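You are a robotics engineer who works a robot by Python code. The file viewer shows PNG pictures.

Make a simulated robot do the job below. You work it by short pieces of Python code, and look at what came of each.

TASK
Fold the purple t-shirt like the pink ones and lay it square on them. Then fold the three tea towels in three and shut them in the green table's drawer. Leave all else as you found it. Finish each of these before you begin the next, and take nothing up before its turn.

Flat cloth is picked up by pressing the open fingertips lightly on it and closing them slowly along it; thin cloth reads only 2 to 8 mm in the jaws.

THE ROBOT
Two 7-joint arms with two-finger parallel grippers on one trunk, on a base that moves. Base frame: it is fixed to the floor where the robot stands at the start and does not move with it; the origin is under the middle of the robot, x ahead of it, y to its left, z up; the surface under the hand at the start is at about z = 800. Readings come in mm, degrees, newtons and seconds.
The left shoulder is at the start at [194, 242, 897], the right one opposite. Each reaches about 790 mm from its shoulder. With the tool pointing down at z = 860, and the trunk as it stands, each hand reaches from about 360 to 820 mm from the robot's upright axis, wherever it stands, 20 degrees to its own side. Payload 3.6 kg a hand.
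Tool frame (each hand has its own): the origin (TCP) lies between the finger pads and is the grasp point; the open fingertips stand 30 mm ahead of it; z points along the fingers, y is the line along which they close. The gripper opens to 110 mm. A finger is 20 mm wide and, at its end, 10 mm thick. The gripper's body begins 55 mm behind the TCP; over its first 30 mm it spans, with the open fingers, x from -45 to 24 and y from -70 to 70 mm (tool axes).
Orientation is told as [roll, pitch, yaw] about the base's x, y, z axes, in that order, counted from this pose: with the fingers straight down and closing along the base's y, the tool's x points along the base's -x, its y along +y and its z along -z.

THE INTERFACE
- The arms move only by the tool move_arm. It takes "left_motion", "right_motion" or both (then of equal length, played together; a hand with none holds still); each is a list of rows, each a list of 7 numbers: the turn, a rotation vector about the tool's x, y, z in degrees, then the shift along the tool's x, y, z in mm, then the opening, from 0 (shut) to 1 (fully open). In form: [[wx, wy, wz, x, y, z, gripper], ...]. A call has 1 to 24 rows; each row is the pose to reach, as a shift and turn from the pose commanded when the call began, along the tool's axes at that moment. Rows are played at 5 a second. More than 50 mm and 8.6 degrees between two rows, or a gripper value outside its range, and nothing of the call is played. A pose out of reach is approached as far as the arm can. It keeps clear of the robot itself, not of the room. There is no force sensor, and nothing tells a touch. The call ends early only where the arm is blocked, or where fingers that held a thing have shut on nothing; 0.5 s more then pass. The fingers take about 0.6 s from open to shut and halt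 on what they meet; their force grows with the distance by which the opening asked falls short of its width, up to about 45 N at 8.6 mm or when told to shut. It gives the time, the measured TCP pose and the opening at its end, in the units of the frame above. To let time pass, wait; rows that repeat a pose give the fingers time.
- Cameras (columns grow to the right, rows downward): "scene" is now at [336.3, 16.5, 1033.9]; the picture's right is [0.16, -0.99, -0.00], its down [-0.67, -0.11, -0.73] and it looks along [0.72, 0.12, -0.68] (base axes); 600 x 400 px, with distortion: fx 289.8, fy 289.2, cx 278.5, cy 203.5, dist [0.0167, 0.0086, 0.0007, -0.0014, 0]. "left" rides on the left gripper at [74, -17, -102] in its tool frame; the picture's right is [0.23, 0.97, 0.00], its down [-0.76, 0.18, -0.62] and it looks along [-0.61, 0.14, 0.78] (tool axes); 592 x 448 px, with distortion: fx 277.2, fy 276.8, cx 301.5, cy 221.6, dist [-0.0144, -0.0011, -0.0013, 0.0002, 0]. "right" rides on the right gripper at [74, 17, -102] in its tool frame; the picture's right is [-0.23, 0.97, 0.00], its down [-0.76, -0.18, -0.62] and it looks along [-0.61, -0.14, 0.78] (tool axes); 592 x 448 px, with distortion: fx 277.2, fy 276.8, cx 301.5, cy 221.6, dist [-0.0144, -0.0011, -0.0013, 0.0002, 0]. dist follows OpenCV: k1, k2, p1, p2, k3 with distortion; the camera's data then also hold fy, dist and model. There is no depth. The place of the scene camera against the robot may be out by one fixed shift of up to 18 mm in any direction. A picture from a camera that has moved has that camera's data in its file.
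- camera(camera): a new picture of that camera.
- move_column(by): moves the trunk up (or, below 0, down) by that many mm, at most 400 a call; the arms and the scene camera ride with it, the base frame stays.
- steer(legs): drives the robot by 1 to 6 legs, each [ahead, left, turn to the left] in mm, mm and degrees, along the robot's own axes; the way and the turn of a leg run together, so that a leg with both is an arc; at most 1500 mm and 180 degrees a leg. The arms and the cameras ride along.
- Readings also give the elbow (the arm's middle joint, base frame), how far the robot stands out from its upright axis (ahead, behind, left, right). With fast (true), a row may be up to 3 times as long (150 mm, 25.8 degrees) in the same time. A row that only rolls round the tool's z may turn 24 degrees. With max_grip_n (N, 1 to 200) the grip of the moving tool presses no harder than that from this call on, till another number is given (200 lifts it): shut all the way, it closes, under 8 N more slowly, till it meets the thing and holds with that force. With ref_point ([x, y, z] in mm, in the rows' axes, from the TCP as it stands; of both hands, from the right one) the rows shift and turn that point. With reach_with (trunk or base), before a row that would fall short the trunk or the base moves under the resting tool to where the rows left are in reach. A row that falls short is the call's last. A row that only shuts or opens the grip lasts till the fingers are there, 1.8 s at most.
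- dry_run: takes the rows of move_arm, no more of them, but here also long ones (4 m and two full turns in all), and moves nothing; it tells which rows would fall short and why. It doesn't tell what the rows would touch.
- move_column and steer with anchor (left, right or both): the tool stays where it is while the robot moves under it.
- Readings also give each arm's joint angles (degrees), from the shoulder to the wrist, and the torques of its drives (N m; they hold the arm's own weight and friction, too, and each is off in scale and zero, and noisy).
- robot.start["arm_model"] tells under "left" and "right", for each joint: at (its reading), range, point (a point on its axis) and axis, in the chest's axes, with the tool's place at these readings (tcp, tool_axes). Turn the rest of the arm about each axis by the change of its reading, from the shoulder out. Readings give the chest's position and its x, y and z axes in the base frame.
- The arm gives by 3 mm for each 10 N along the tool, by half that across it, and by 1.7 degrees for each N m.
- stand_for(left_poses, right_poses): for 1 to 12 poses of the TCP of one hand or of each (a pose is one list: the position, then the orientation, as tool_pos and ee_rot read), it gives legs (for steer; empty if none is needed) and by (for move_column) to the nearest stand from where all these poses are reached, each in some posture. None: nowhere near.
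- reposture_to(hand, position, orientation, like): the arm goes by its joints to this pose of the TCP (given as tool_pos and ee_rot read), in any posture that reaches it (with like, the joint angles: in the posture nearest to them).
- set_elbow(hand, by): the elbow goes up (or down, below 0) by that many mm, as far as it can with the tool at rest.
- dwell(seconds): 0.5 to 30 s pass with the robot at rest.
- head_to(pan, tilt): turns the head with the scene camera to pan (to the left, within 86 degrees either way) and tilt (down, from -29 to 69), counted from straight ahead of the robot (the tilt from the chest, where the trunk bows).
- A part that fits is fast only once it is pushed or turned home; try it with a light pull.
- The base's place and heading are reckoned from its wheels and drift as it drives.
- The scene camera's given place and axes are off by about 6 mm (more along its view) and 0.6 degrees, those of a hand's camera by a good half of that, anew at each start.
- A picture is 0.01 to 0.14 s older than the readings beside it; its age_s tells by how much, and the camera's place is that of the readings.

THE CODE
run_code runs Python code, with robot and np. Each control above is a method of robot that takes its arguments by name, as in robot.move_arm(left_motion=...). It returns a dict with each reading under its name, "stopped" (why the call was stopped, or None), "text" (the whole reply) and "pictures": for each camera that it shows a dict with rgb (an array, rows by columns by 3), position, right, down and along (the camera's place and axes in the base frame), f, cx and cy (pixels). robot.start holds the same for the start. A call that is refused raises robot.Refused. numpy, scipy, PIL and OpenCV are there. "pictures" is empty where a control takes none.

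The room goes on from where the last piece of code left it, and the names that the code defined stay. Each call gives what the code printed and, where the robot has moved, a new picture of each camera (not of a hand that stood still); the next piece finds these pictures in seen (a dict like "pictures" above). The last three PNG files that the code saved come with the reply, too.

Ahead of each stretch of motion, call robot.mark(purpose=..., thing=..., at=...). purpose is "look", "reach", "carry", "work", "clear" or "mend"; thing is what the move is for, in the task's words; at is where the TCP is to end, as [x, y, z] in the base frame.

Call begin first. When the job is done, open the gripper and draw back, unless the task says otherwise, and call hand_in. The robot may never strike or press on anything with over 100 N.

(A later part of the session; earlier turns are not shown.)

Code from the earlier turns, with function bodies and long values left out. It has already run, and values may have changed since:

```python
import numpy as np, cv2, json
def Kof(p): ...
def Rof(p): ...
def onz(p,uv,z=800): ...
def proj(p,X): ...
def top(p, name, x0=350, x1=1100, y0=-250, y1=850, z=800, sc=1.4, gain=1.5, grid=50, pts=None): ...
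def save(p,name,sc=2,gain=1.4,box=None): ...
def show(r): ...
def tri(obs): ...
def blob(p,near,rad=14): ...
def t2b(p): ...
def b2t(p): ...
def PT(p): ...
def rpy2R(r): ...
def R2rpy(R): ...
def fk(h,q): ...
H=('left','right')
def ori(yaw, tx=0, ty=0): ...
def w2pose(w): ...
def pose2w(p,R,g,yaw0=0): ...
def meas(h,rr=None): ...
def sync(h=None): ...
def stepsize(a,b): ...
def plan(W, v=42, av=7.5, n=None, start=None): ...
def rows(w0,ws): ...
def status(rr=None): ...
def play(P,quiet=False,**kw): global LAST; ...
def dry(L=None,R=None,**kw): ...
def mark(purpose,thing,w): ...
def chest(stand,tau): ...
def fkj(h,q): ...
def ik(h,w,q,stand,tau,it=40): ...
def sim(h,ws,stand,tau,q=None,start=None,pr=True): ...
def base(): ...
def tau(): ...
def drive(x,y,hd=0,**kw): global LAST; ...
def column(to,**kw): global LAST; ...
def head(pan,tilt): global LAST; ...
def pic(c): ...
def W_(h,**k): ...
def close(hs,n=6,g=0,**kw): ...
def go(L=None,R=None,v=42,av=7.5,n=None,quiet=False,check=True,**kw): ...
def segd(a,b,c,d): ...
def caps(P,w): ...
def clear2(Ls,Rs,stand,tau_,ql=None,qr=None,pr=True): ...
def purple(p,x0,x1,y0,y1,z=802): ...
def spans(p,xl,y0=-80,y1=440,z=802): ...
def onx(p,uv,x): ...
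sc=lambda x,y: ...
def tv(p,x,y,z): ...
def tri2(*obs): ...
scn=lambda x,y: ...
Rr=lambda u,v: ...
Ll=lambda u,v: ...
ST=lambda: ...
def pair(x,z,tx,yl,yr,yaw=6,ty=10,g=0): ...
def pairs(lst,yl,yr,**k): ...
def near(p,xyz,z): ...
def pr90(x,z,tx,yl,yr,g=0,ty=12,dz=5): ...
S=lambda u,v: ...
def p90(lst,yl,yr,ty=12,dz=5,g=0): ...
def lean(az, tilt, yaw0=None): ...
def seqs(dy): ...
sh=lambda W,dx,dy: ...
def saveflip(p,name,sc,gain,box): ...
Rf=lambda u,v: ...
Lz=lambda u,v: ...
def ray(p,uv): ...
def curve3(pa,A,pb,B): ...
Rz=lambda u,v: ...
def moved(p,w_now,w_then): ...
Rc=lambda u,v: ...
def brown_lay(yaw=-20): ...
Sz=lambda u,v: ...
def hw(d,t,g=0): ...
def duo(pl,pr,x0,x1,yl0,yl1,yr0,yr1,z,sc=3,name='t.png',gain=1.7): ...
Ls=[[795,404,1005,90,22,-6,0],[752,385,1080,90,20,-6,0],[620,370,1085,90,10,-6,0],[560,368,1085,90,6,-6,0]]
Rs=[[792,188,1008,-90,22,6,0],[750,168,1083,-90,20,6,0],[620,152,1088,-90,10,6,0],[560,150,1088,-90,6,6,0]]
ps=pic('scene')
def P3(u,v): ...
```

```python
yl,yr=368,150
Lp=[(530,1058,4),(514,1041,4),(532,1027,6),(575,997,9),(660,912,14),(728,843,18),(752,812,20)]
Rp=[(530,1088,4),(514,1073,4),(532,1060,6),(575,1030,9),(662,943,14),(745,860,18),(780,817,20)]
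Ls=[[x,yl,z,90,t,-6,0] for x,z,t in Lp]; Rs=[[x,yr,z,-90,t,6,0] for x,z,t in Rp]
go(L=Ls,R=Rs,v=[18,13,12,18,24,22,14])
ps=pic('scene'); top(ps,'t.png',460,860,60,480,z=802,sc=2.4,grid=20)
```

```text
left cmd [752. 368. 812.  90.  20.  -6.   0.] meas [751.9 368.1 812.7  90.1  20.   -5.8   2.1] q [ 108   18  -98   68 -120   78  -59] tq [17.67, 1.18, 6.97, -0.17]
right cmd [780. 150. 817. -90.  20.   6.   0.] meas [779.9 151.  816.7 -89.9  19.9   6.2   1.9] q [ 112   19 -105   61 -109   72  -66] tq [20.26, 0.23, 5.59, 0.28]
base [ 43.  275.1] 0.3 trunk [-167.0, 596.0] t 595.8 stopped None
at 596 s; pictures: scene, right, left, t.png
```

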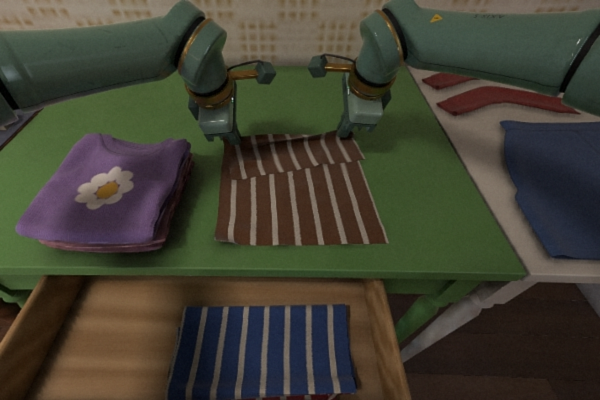

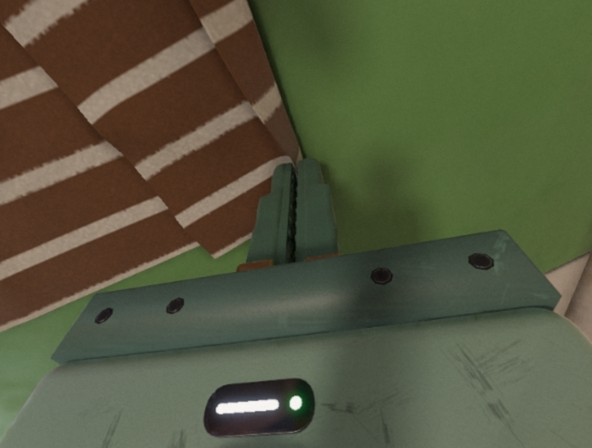

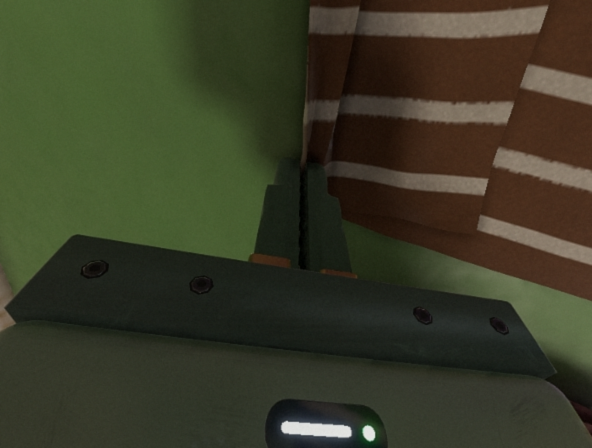

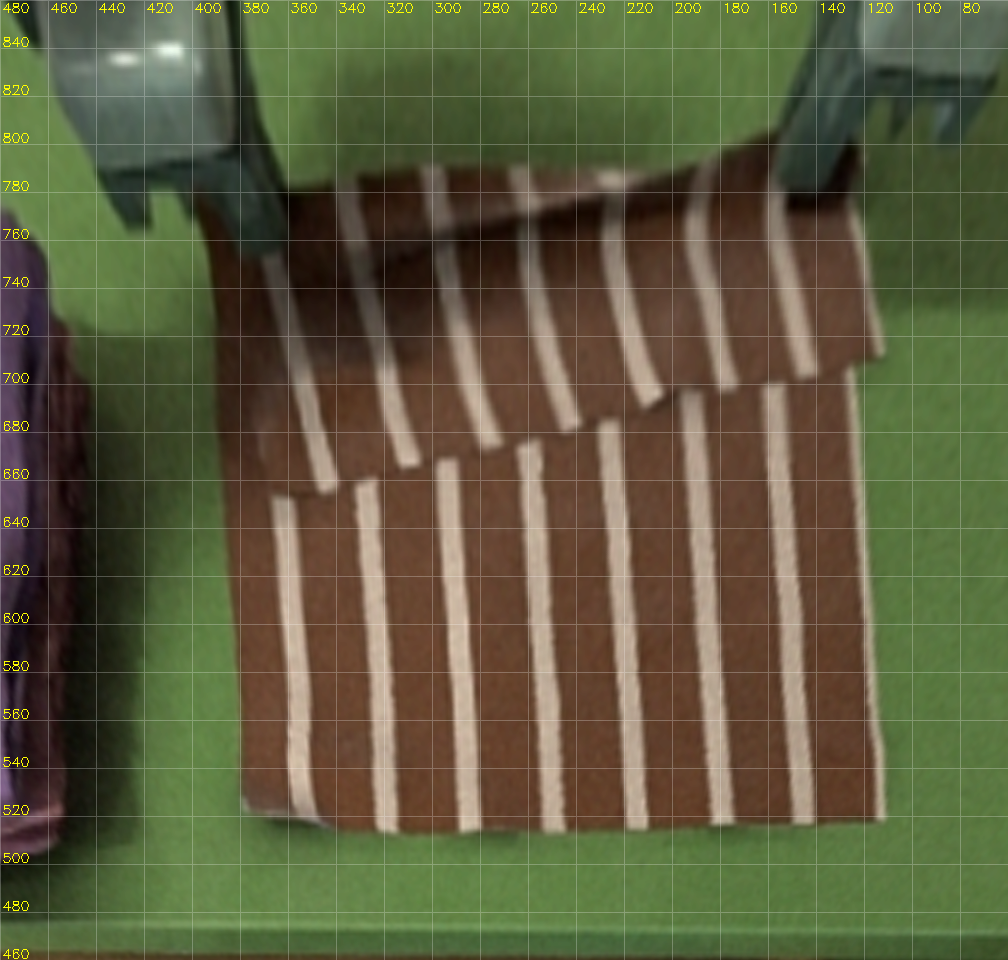

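```python
go(L=[W_('left',g=18)],R=[W_('right',g=18)],n=[2],quiet=True)
go(L=[[748,yl,845,90,17,-6,22],[700,360,862,90,8,-5,30],[640,353,835,90,0,-4,33]],R=[[776,yr,850,-90,17,6,22],[715,149,867,-90,8,5,32],[643,147,840,-90,0,4,36]],v=[20,32,28])
pl=pic('left'); pr=pic('right')
duo(pl,pr,490,800,280,420,90,230,796,sc=3,gain=1.4)
```

```text
left cmd [640. 353. 835.  90.   0.  -4.  33.] meas [640.4 353.  836.   90.2   0.   -4.2  33.4] q [ 114   20  -99   79 -110   97  -61] tq [16.29, 0.3, 7.59, -0.66]
right cmd [643. 147. 840. -90.   0.   4.  36.] meas [643.1 147.3 839.4 -90.1   0.2   4.   35.7] q [ 119   27 -107   84 -102   91  -63] tq [18.23, -1.27, 6.9, -0.23]
base [ 43.  275.1] 0.3 trunk [-167.0, 596.0] t 598.8 stopped None
at 599 s; pictures: scene, right, left, t.png
```

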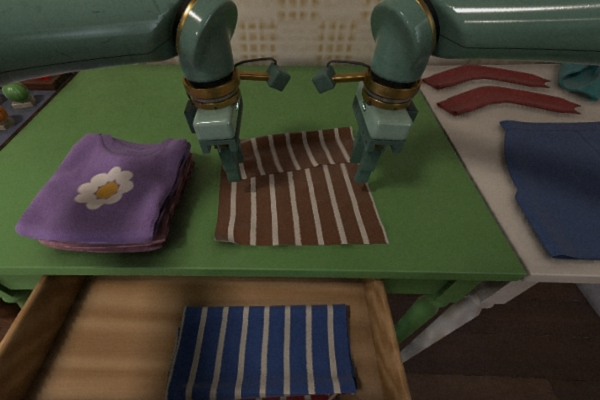

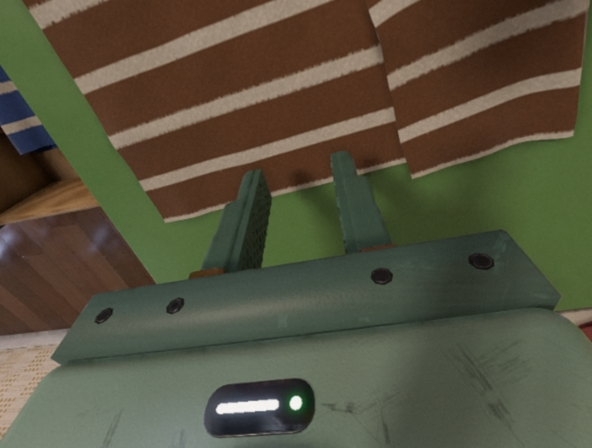

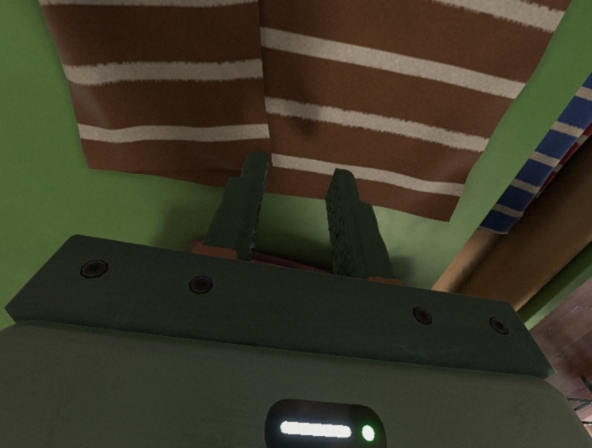

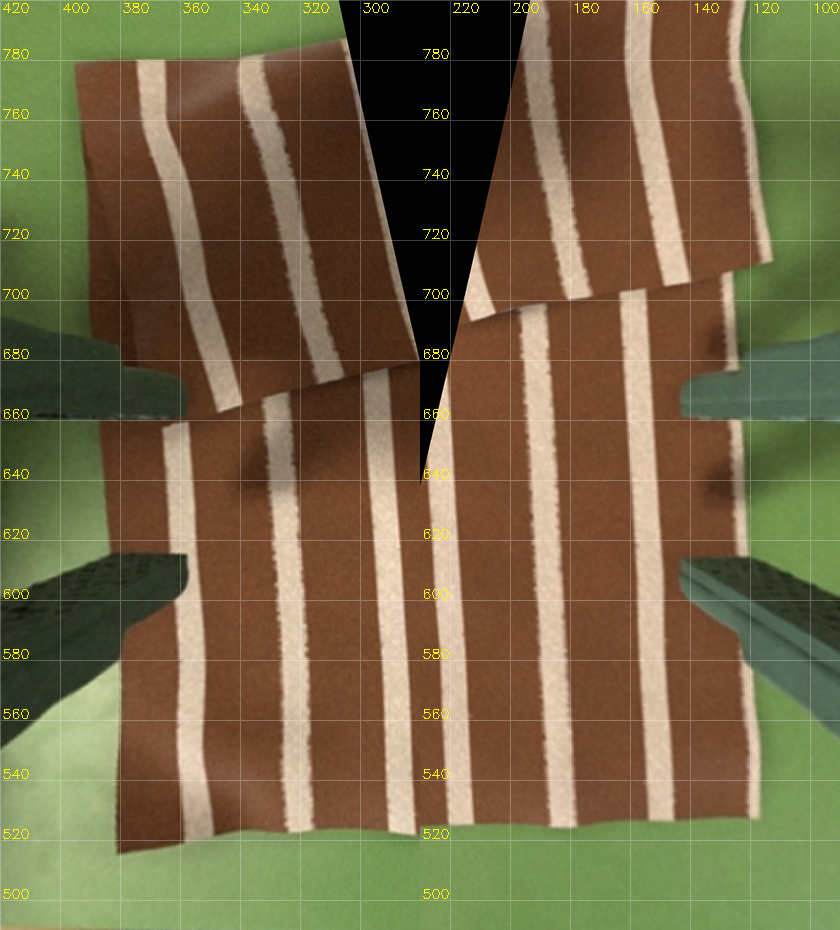

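```python
go(L=[[637.5,353,808,90,0,-3,31],[637.5,353,794,90,0,-3,31]],R=[[645,147,814,-90,0,3,36],[645,147,799.5,-90,0,3,36]],v=[15,6])
close(H,n=7)
pl=pic('left');pr=pic('right')
save(pl,'l.png',2.5,box=(100,0,500,300)); save(pr,'r.png',2.5,box=(100,0,500,300))
```

```text
left cmd [637.5 353.  794.   90.    0.   -3.   31. ] meas [637.5 352.9 795.3  90.1   0.   -3.2  30.4] q [ 110   19 -101   79 -112   93  -59] tq [15.32, 0.47, 6.63, -0.54]
right cmd [645.  147.  799.5 -90.    0.    3.   36. ] meas [645.4 147.2 800.9 -90.1   0.2   3.2  35.7] q [ 115   26 -108   83 -104   88  -62] tq [16.2, -1.0, 5.76, -0.06]
base [ 43.  275.1] 0.3 trunk [-167.0, 596.0] t 600.1 stopped None
left cmd [637.5 353.  794.   90.    0.   -3.    0. ] meas [637.4 353.  795.3  90.1  -0.3  -3.    0. ] q [ 110   19 -101   79 -111   94  -59] tq [15.97, 0.25, 6.52, -0.81]
right cmd [645.  147.  799.5 -90.    0.    3.    0. ] meas [645.1 147.8 800.9 -90.    0.4   2.9   2.1] q [ 116   26 -109   83 -105   88  -62] tq [15.98, -0.85, 5.89, 0.8]
base [ 43.  275.1] 0.3 trunk [-167.0, 596.0] t 603.2 stopped None
at 603 s; pictures: scene, right, left, l.png, r.png
```

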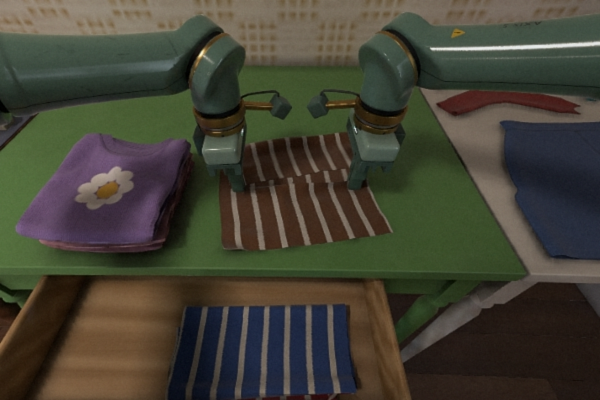

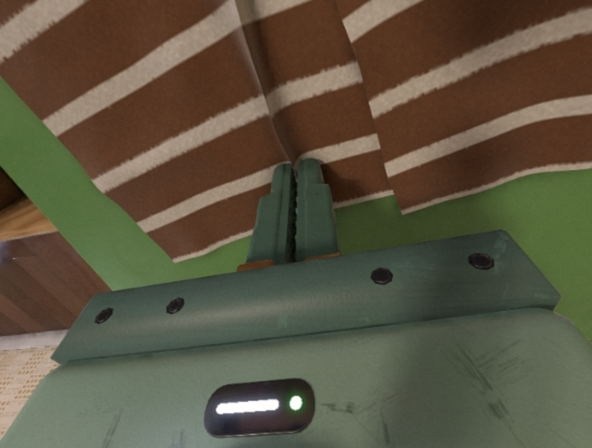

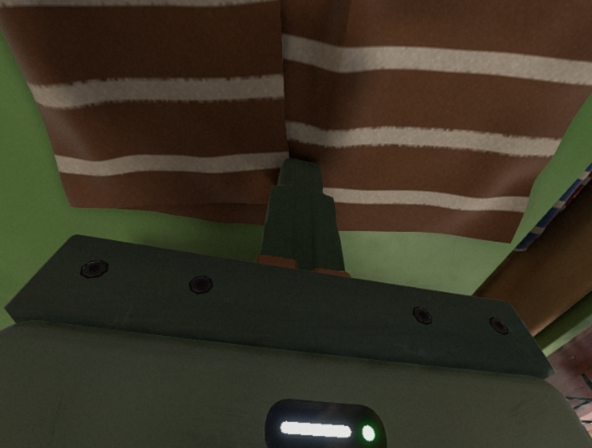

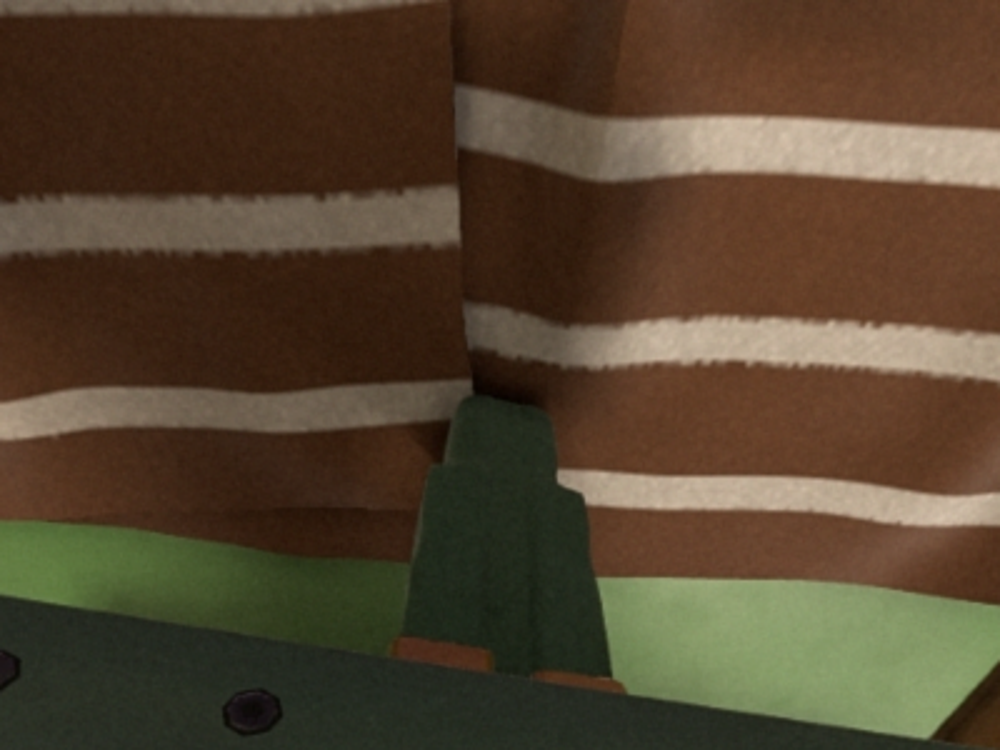

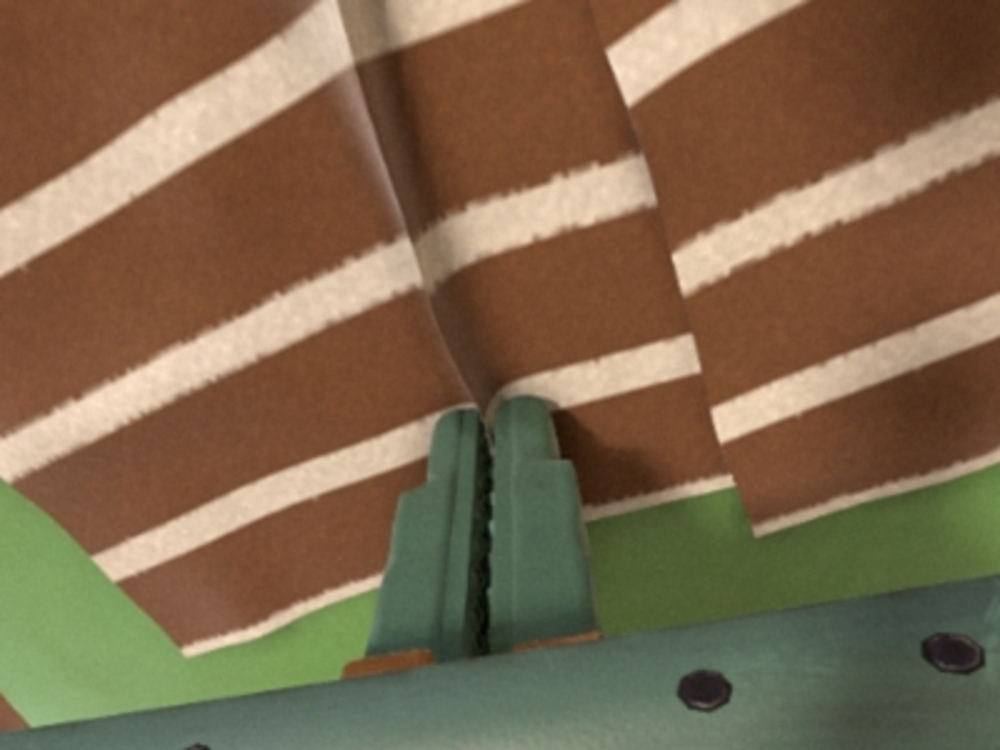

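```python
ps=pic('scene'); top(ps,'s.png',470,820,80,440,z=802,sc=2.6,grid=20)
duo(pl,pr,490,800,280,420,90,230,796,sc=3,gain=1.6)
```

```text
at 603 s; pictures: s.png, t.png
```

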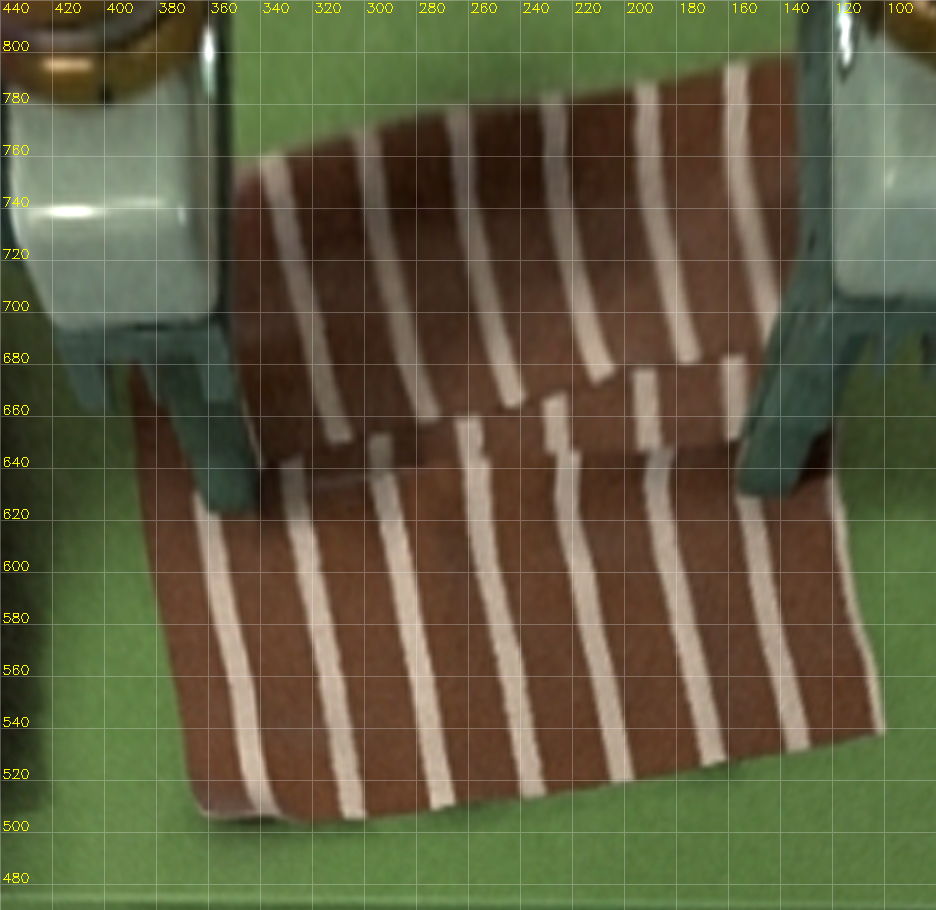

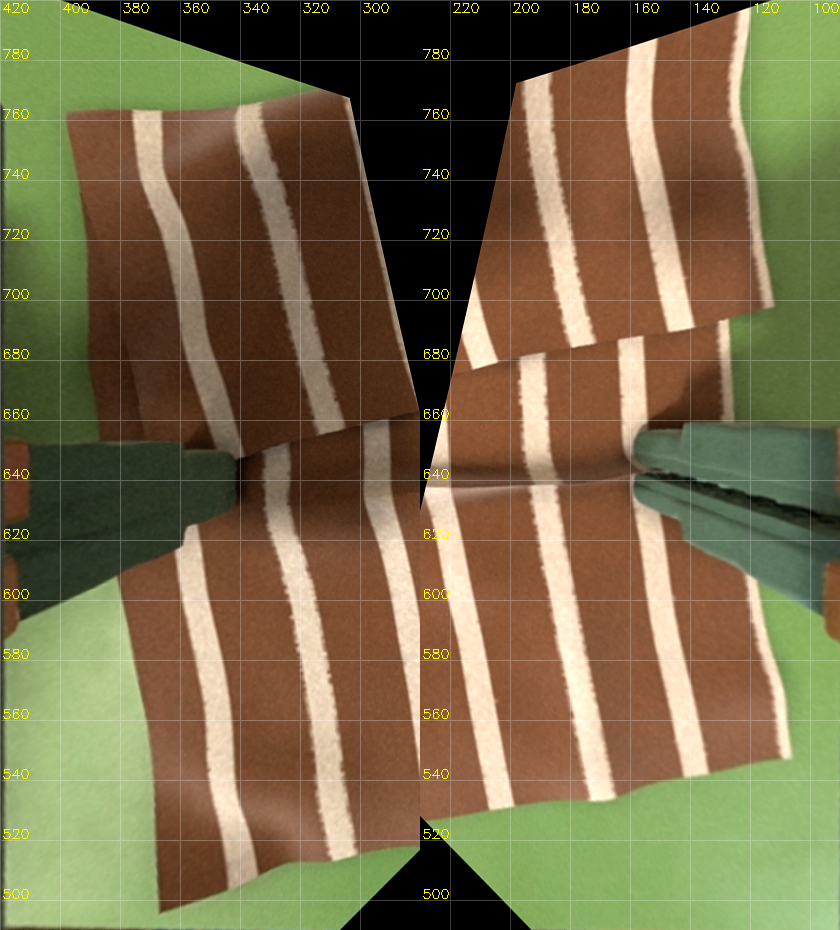

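```python
go(L=[[634,352,806,90,0,-3,8],[620,351,809,90,0,-3,30],[617.5,351,805,90,0,-3,30],[617.5,351,793.3,90,0,-3,30]],v=[12,10,6,6],quiet=True)
close(['left'],n=7)
pl=pic('left'); save(pl,'l.png',2.5,box=(100,0,500,300))
```

```text
left cmd [617.5 351.  793.3  90.    0.   -3.    0. ] meas [617.4 350.2 795.1  90.1   0.2  -2.9   0. ] q [ 110   21 -101   85 -113   93  -54] tq [15.31, 0.32, 6.66, -0.65]
right cmd [645.  147.  799.5 -90.    0.    3.    0. ] meas [645.  147.8 800.9 -90.    0.4   2.9   2.1] q [ 116   26 -109   83 -105   88  -62] tq [16.2, -0.71, 5.79, 0.43]
base [ 43.  275.1] 0.3 trunk [-167.0, 596.0] t 608.1 stopped None
at 608 s; pictures: scene, left, l.png
```

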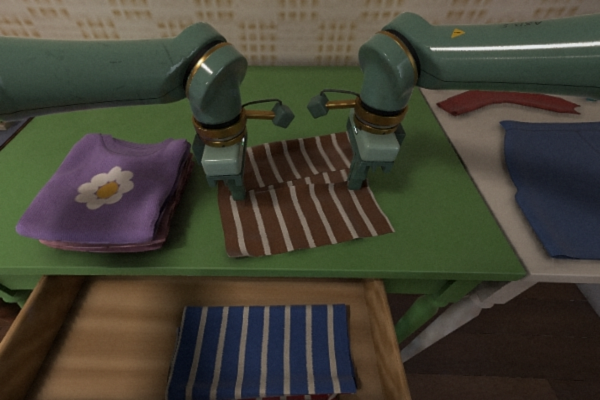

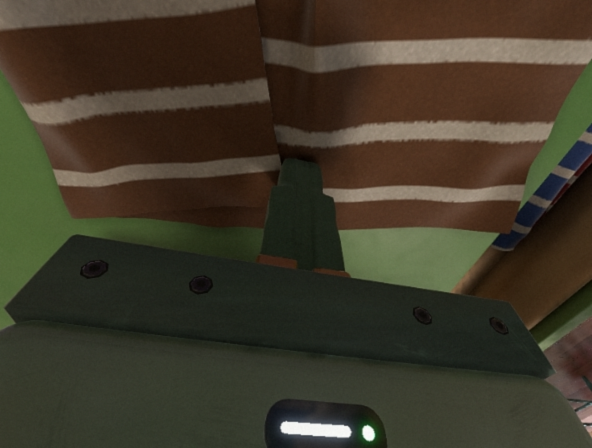

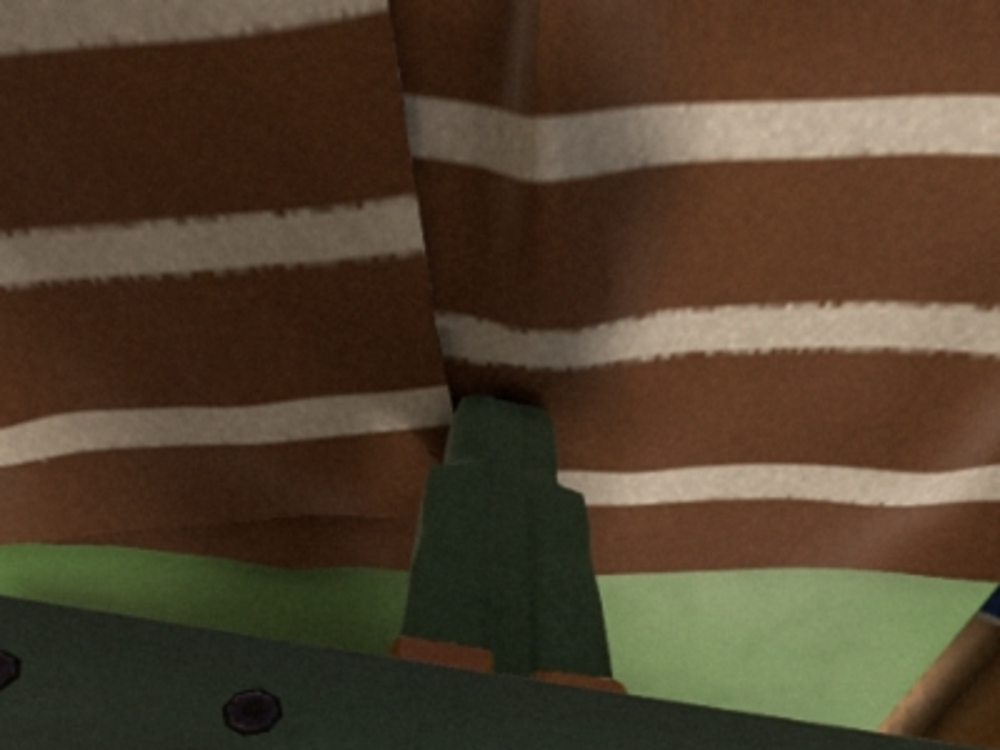

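```python
go(L=[[617,351,806,90,1,-3,8],[615,351,818,90,2,-3,42]],R=[[643,148,812,-90,0,3,0],[640,150,832,-90,0,3,0]],v=[12,10])
pl=pic('left'); pr=pic('right'); ps=pic('scene')
save(ps,'s.png',4,box=(190,110,420,280),gain=1.7); save(pl,'l.png',2.5,box=(100,0,560,300),gain=1.8)
top(pl,'t.png',470,760,270,420,z=796,sc=3.5,grid=20,gain=1.8);
```

```text
left cmd [615. 351. 818.  90.   2.  -3.  42.] meas [615.8 351.4 819.2  90.1   2.1  -2.8  41.6] q [ 113   22 -100   88 -113   94  -53] tq [16.02, 0.69, 7.64, -0.94]
right cmd [640. 150. 832. -90.   0.   3.   0.] meas [640.1 150.5 831.8 -90.1   0.2   2.9   2.1] q [ 119   27 -108   84 -103   91  -62] tq [17.82, -0.81, 7.09, -0.3]
base [ 43.  275.1] 0.3 trunk [-167.0, 596.0] t 609.5 stopped None
at 610 s; pictures: scene, right, left, s.png, l.png, t.png
```

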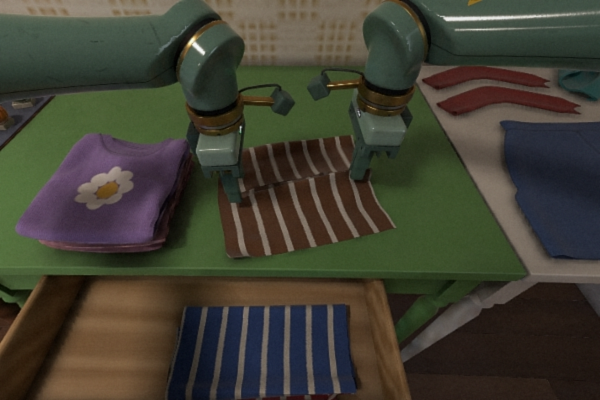

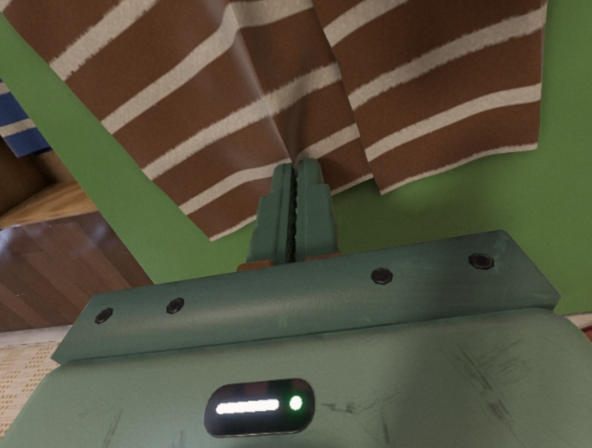

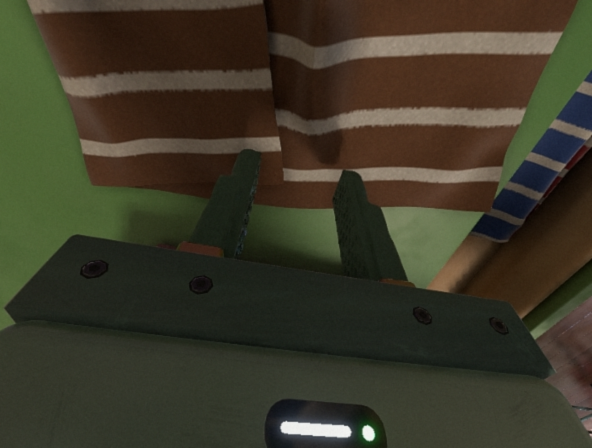

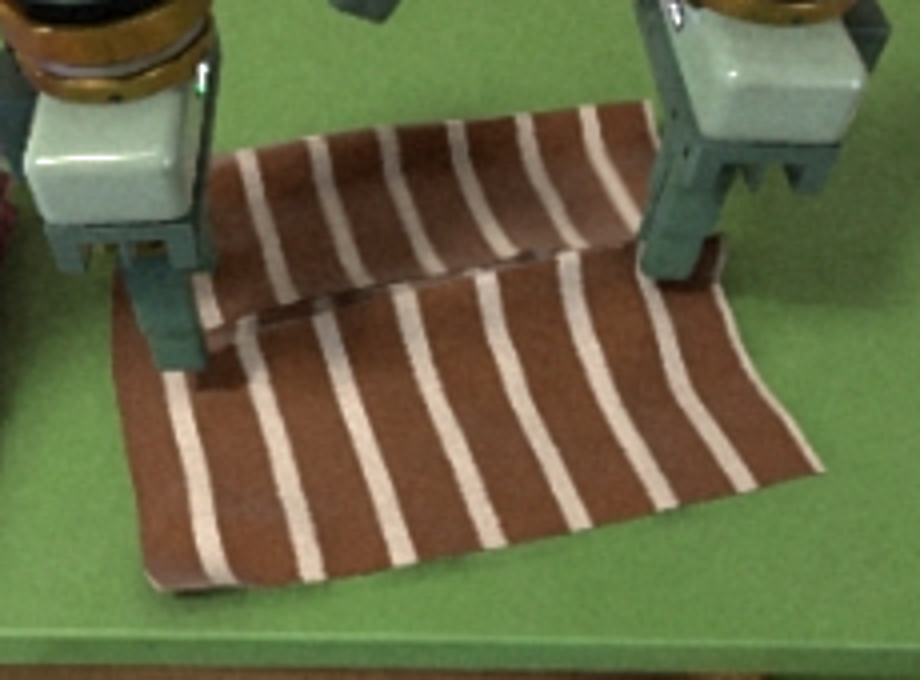

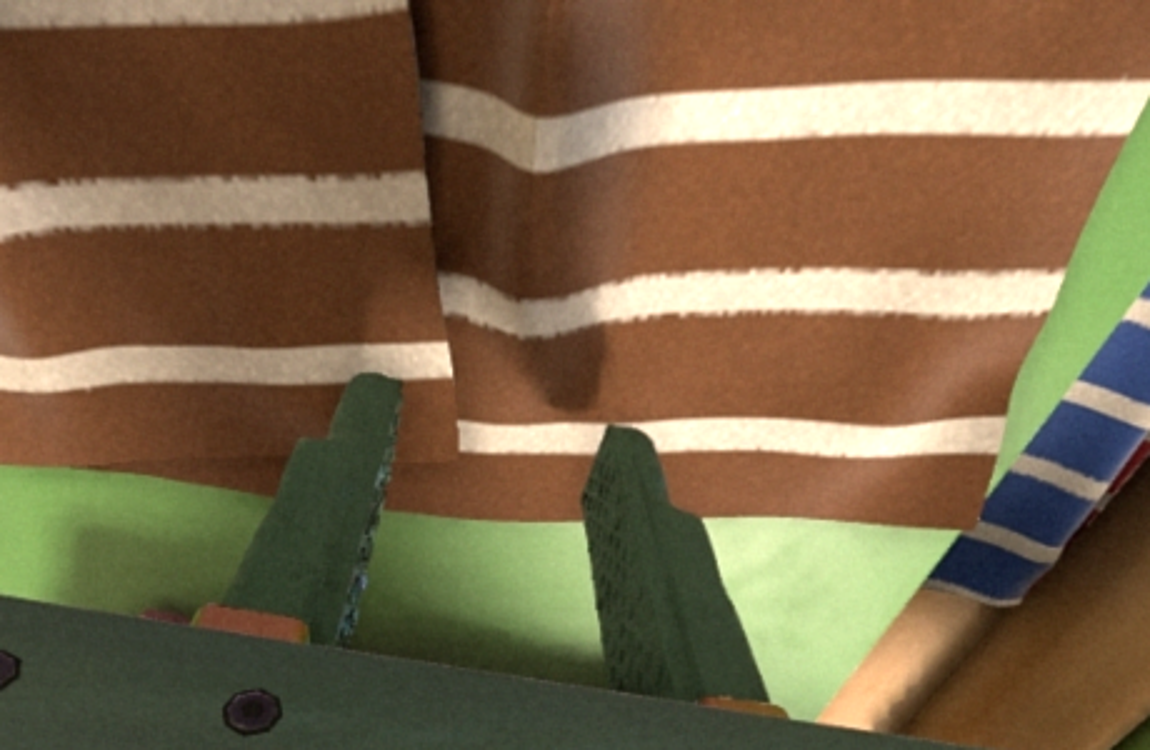

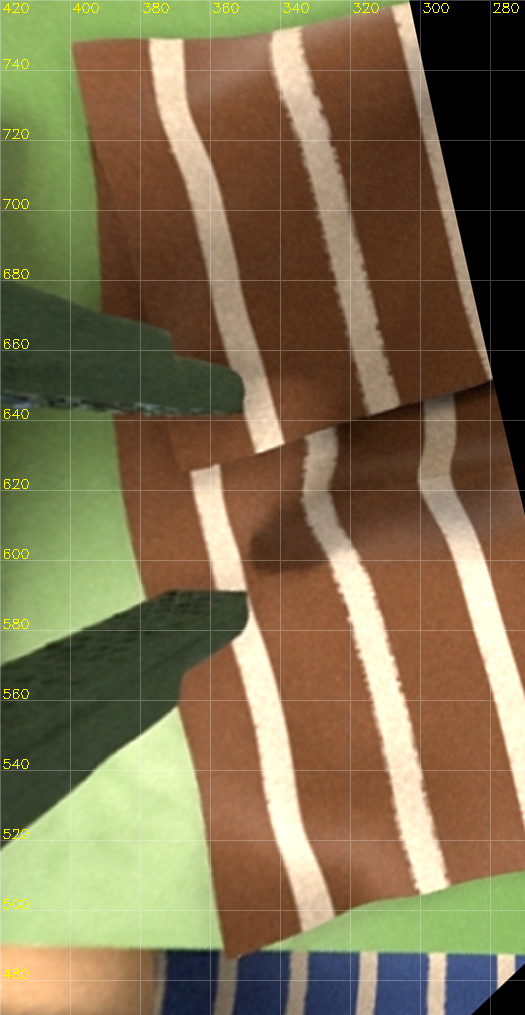

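```python
Ls=[[609,340,810,102,2,-3,35],[609,339,793,102,2,-3,35]]
Rs=[[640,150,834,-90,0,10,0],[640,150,834,-90,0,10,0]]
clear2(Ls,Rs,ST(),tau())
go(L=Ls,R=Rs,v=[10,6])
close(['left'],n=7)
pl=pic('left'); save(pl,'l.png',2.5,box=(100,0,500,300),gain=1.8)
```

```text
(np.float64(42.95750467265347), np.float64(275.085973456116), np.float64(0.3000000000000007)) 167.0 [(0, 0, 31, 245, 463, 474), (0, 0, 37, 250, 464, 474)]
left cmd [609. 339. 793. 102.   2.  -3.  35.] meas [609.  339.2 795.4 101.7   2.   -2.9  34.6] q [ 110   20 -100   89 -116   93  -38] tq [14.42, 0.03, 6.87, -0.35]
right cmd [640. 150. 834. -90.   0.  10.   0.] meas [639.6 150.7 833.9 -90.1   0.    9.9   2.1] q [ 117   31 -104   86 -100   87  -63] tq [17.73, -1.18, 7.1, 0.06]
base [ 43.  275.1] 0.3 trunk [-167.0, 596.0] t 610.9 stopped None
left cmd [609. 339. 793. 102.   2.  -3.   0.] meas [609.  338.6 795.3 101.9   2.3  -3.2   2.1] q [ 110   21 -100   89 -116   92  -38] tq [13.81, 0.53, 6.37, 0.02]
right cmd [640. 150. 834. -90.   0.  10.   0.] meas [639.6 150.6 833.8 -90.1   0.    9.9   2.1] q [ 117   31 -104   86 -100   87  -63] tq [17.81, -0.79, 7.2, 0.22]
base [ 43.  275.1] 0.3 trunk [-167.0, 596.0] t 614.1 stopped None
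at 614 s; pictures: scene, right, left, l.png
```

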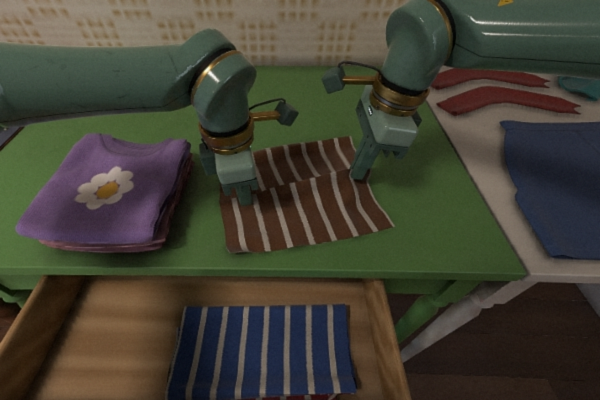

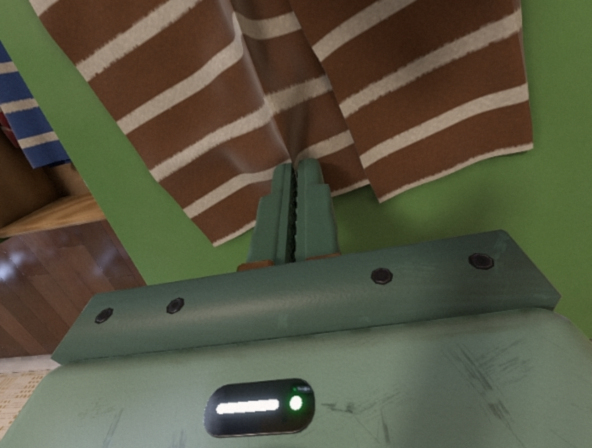

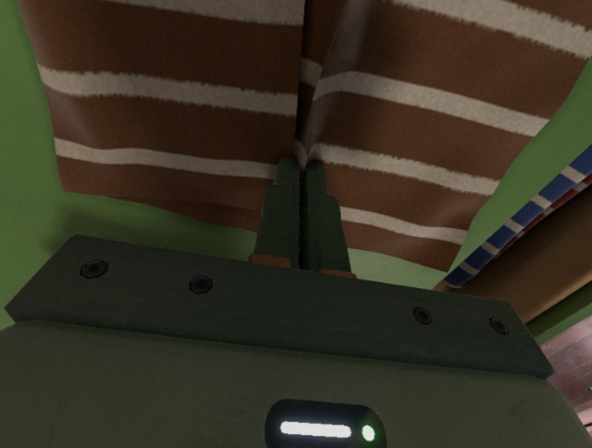

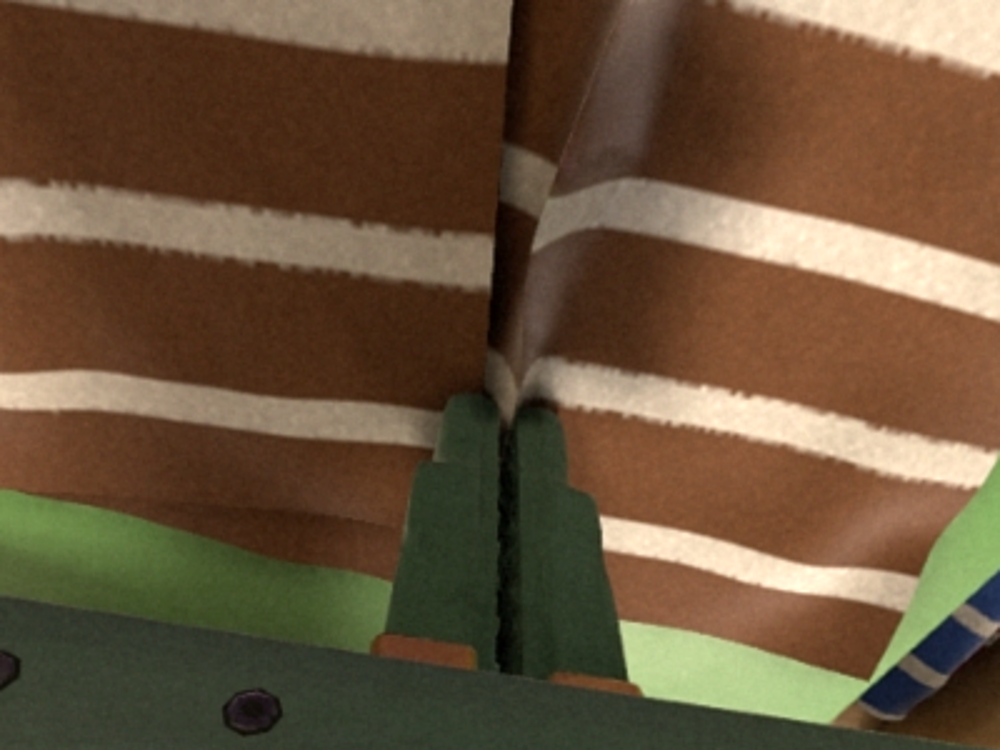

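```python
mark('carry','brown tea towel',[340,400,950,90,0,-6,0])
Ls=[[635,341,835,97,5,-5,0],[700,343,895,90,12,-7,0],[750,343,960,90,18,-7,0]]
Rs=[[652,150,848,-90,5,9,0],[706,150,900,-90,12,7,0],[755,150,965,-90,18,7,0]]
go(L=Ls,R=Rs,v=[16,22,22])
ps=pic('scene'); pl=pic('left'); pr=pic('right'); save(ps,'s.png',4,box=(170,0,450,200),gain=1.7)
```

```text
left cmd [750. 343. 960.  90.  18.  -7.   0.] meas [750.4 342.6 960.6  90.   17.9  -7.2   2.1] q [ 123   12  -96   58 -111   93  -72] tq [17.28, 1.81, 6.45, -1.36]
right cmd [755. 150. 965. -90.  18.   7.   0.] meas [754.4 150.4 964.6 -89.8  18.    7.2   2.1] q [ 127   21 -103   63 -104   90  -74] tq [19.55, -0.1, 6.16, -0.44]
base [ 43.  275.1] 0.3 trunk [-167.0, 596.0] t 617.1 stopped None
at 618 s; pictures: scene, right, left, s.png
```

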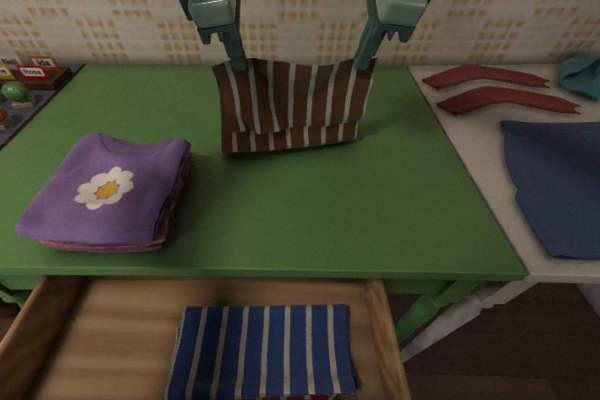

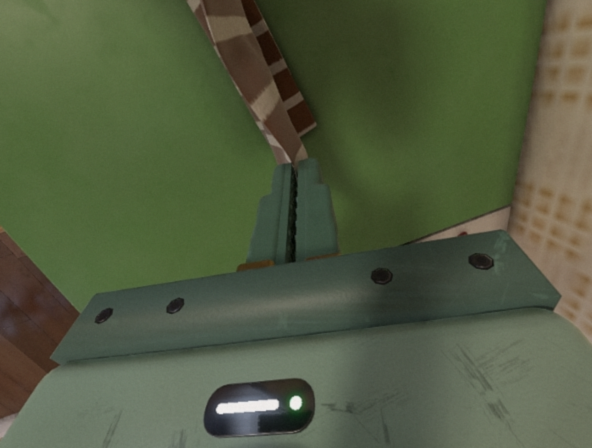

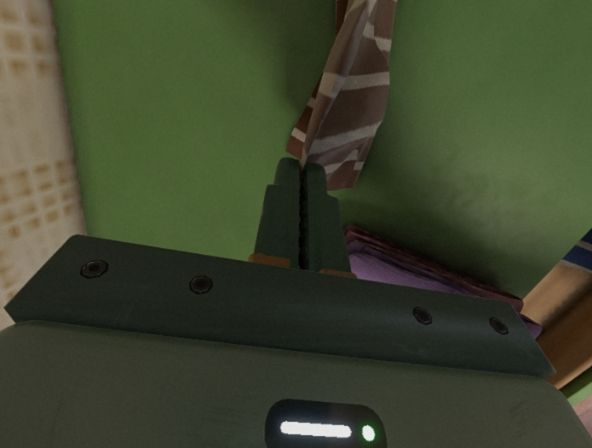

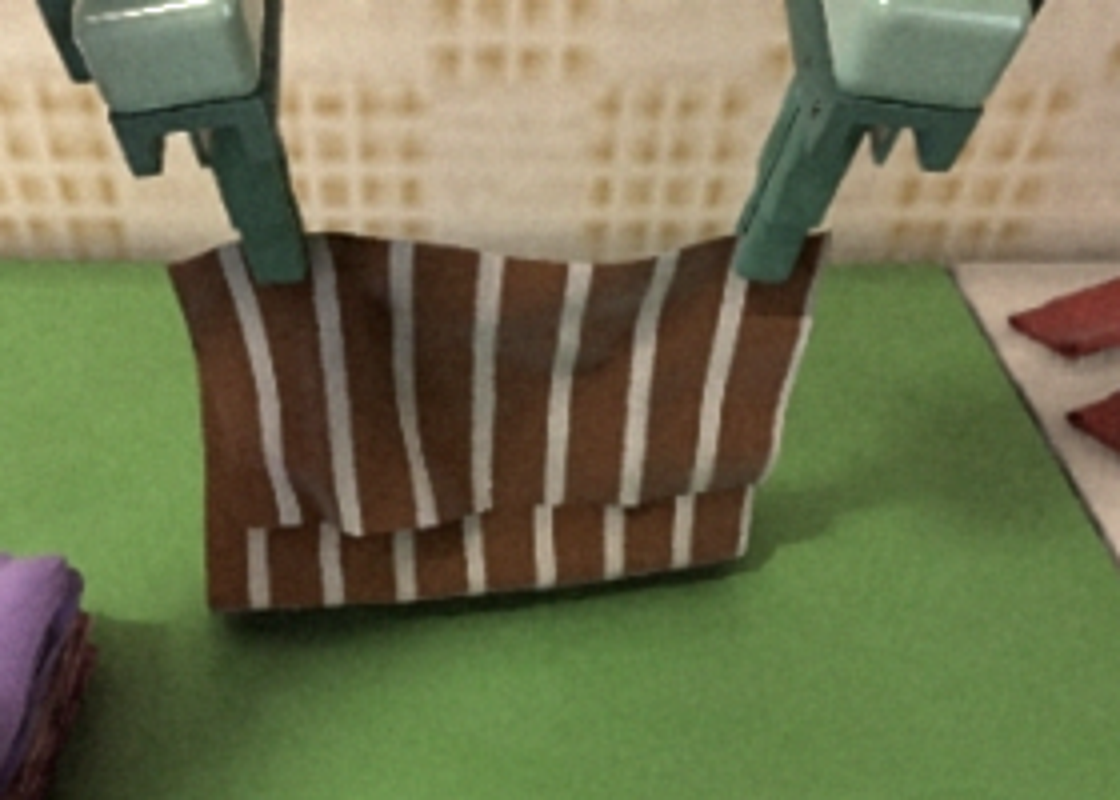

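```python
Ls=[[745,345,1020,90,19,-7,0],[720,348,1075,90,17,-7,0],[600,355,1078,90,8,-7,0]]
Rs=[[750,150,1025,-90,19,7,0],[722,153,1080,-90,17,7,0],[600,160,1083,-90,8,7,0]]
go(L=Ls,R=Rs,v=[24,24,24])
robot.dwell(seconds=0.5)
ps=pic('scene'); pl=pic('left'); pr=pic('right'); save(ps,'s.png',3,box=(100,0,500,290),gain=1.7)
```

```text
left cmd [ 600.  355. 1078.   90.    8.   -7.    0.] meas [ 600.4  355.  1078.9   89.8    7.9   -7.1    2.1] q [ 140   22  -92   81 -103  116  -68] tq [14.22, 0.56, 6.29, -3.36]
right cmd [ 600.  160. 1083.  -90.    8.    7.    0.] meas [ 599.7  159.8 1082.2  -90.2    8.2    7.2    2.1] q [ 146   28 -100   85  -96  112  -70] tq [14.92, -1.54, 5.91, -1.98]
base [ 43.  275.1] 0.3 trunk [-167.0, 596.0] t 620.4 stopped None
at 621 s; pictures: scene, right, left, s.png
```

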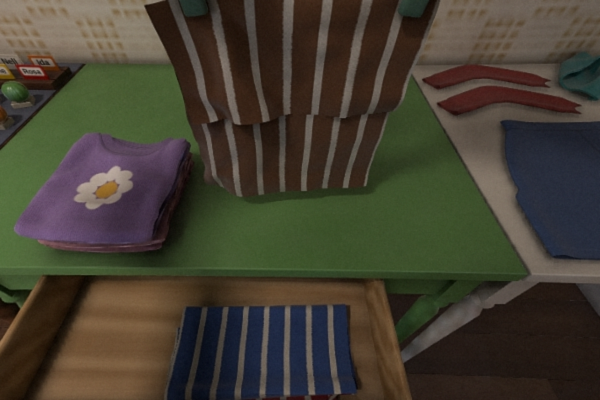

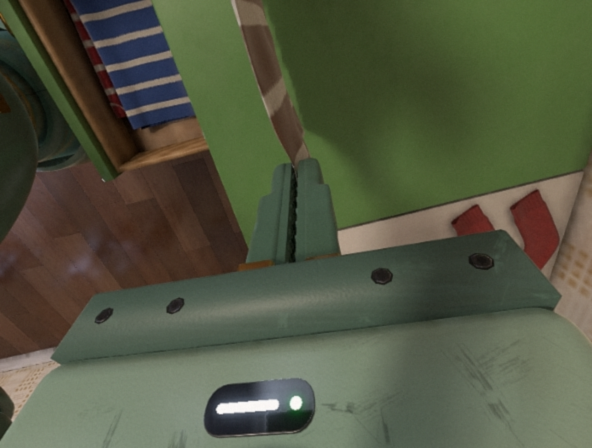

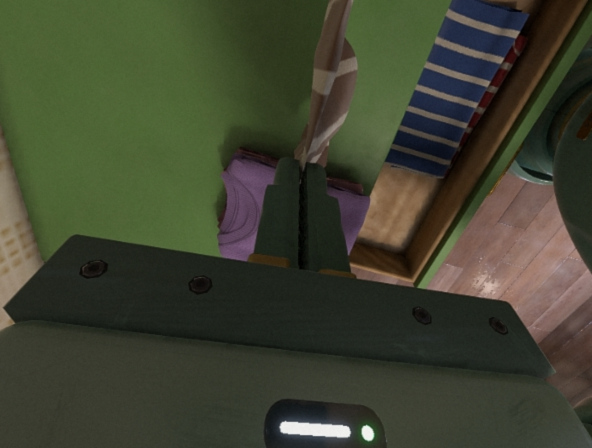

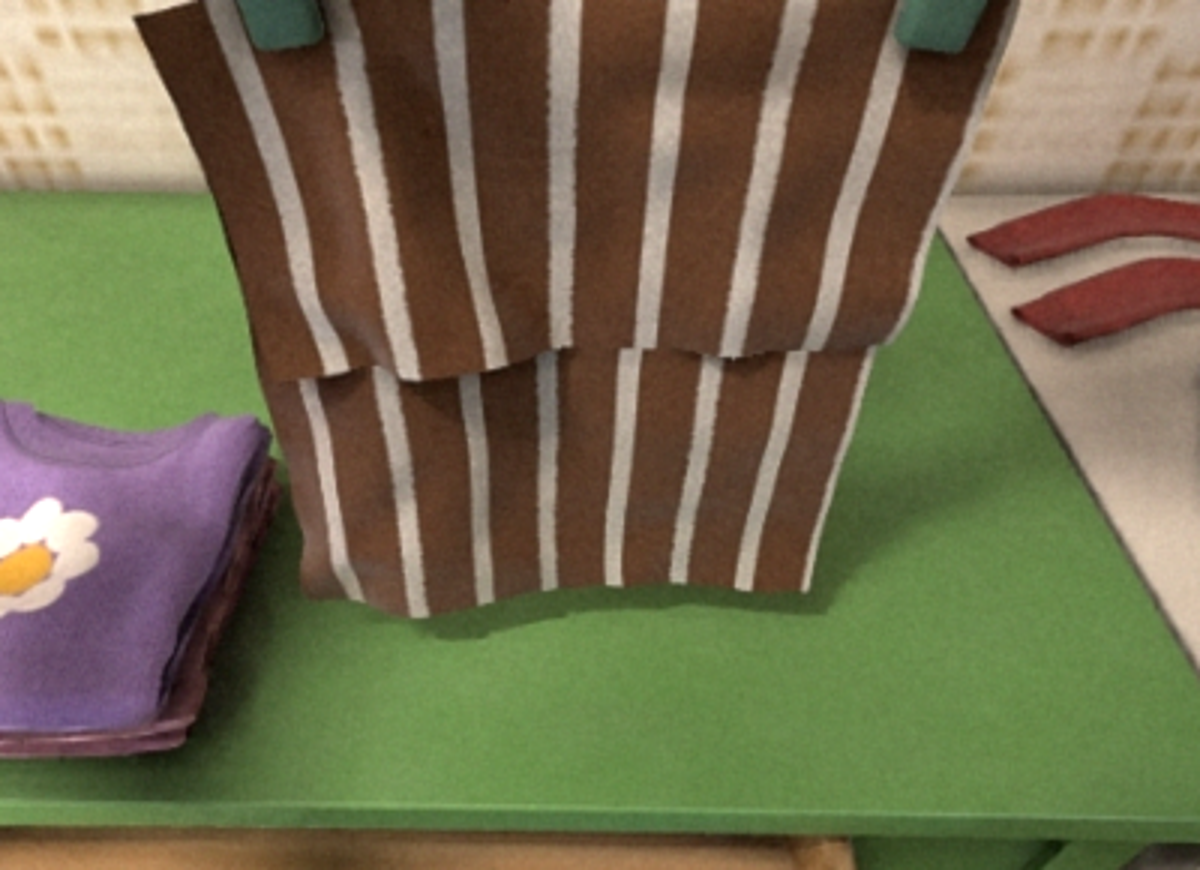

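```python
for n_,uv in [('A L',(333,374)),('A mid',(562,348)),('A R',(818,350)),('hem L',(355,600)),('hem mid',(548,589)),('hem R',(745,590)),('edge L',(262,380)),('edge R',(895,340))]:
    print(n_,[onx(ps,P3(*uv),x) for x in (580,595)])
drive(-135,222)
yl,yr=392,197
go(L=[[375,365,1045,90,3,-7,0],[342,yl,985,90,0,-7,0]],R=[[375,170,1050,-90,3,7,0],[342,yr,990,-90,0,7,0]],v=[22,18])
robot.dwell(seconds=0.6)
ps=pic('scene'); save(ps,'s.png',3,box=(0,80,400,330))
pl=pic('left'); pr=pic('right')
duo(pl,pr,270,500,280,500,100,320,686)
```

```text
A L [array([580. , 361.8, 969.5]), array([595., 366., 959.])]
A mid [array([580. , 269.1, 982.1]), array([595. , 268.7, 972.3])]
A R [array([580. , 168. , 981.5]), array([595. , 162.6, 971.7])]
hem L [array([580. , 375.5, 828.2]), array([595. , 380.4, 810.7])]
hem mid [array([580. , 273.1, 837.7]), array([595. , 272.9, 820.7])]
hem R [array([580. , 170.2, 837.7]), array([595. , 164.8, 820.7])]
edge L [array([580. , 391.3, 966.3]), array([595. , 397. , 955.7])]
edge R [array([580. , 139.3, 986. ]), array([595. , 132.3, 976.4])]
left cmd [ 425.6  298.8 1079.3   89.5    8.1   -7.1    0. ] meas [ 425.6  298.8 1079.3   89.5    8.1   -7.1    2.1] q [ 140   22  -92   81 -104  116  -68] tq [13.51, 1.02, 6.37, -2.75]
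right cmd [ 424.   104.  1082.8  -90.4    8.3    7.2    0. ] meas [ 424.   104.  1082.8  -90.4    8.3    7.2    2.1] q [ 146   28 -100   84  -96  112  -70] tq [14.22, -0.62, 6.06, -1.46]
base [-131.2  222.3] -0.1 trunk [-166.0, 597.0] t 625.9 stopped None
left cmd [342. 392. 985.  90.   0.  -7.   0.] meas [342.  392.3 985.1  90.2  -0.1  -7.    2.1] q [ 132   46  -92  111 -102  113  -60] tq [11.68, -1.43, 6.58, -2.59]
right cmd [342. 197. 990. -90.   0.   7.   0.] meas [342.5 197.4 990.1 -90.1   0.1   7.1   2.1] q [135  22 -94 100 -94 102 -44] tq [14.21, -0.09, 6.9, -1.31]
base [-131.3  222.3] -0.1 trunk [-166.0, 597.0] t 628.6 stopped None
at 630 s; pictures: scene, right, left, s.png, t.png
```

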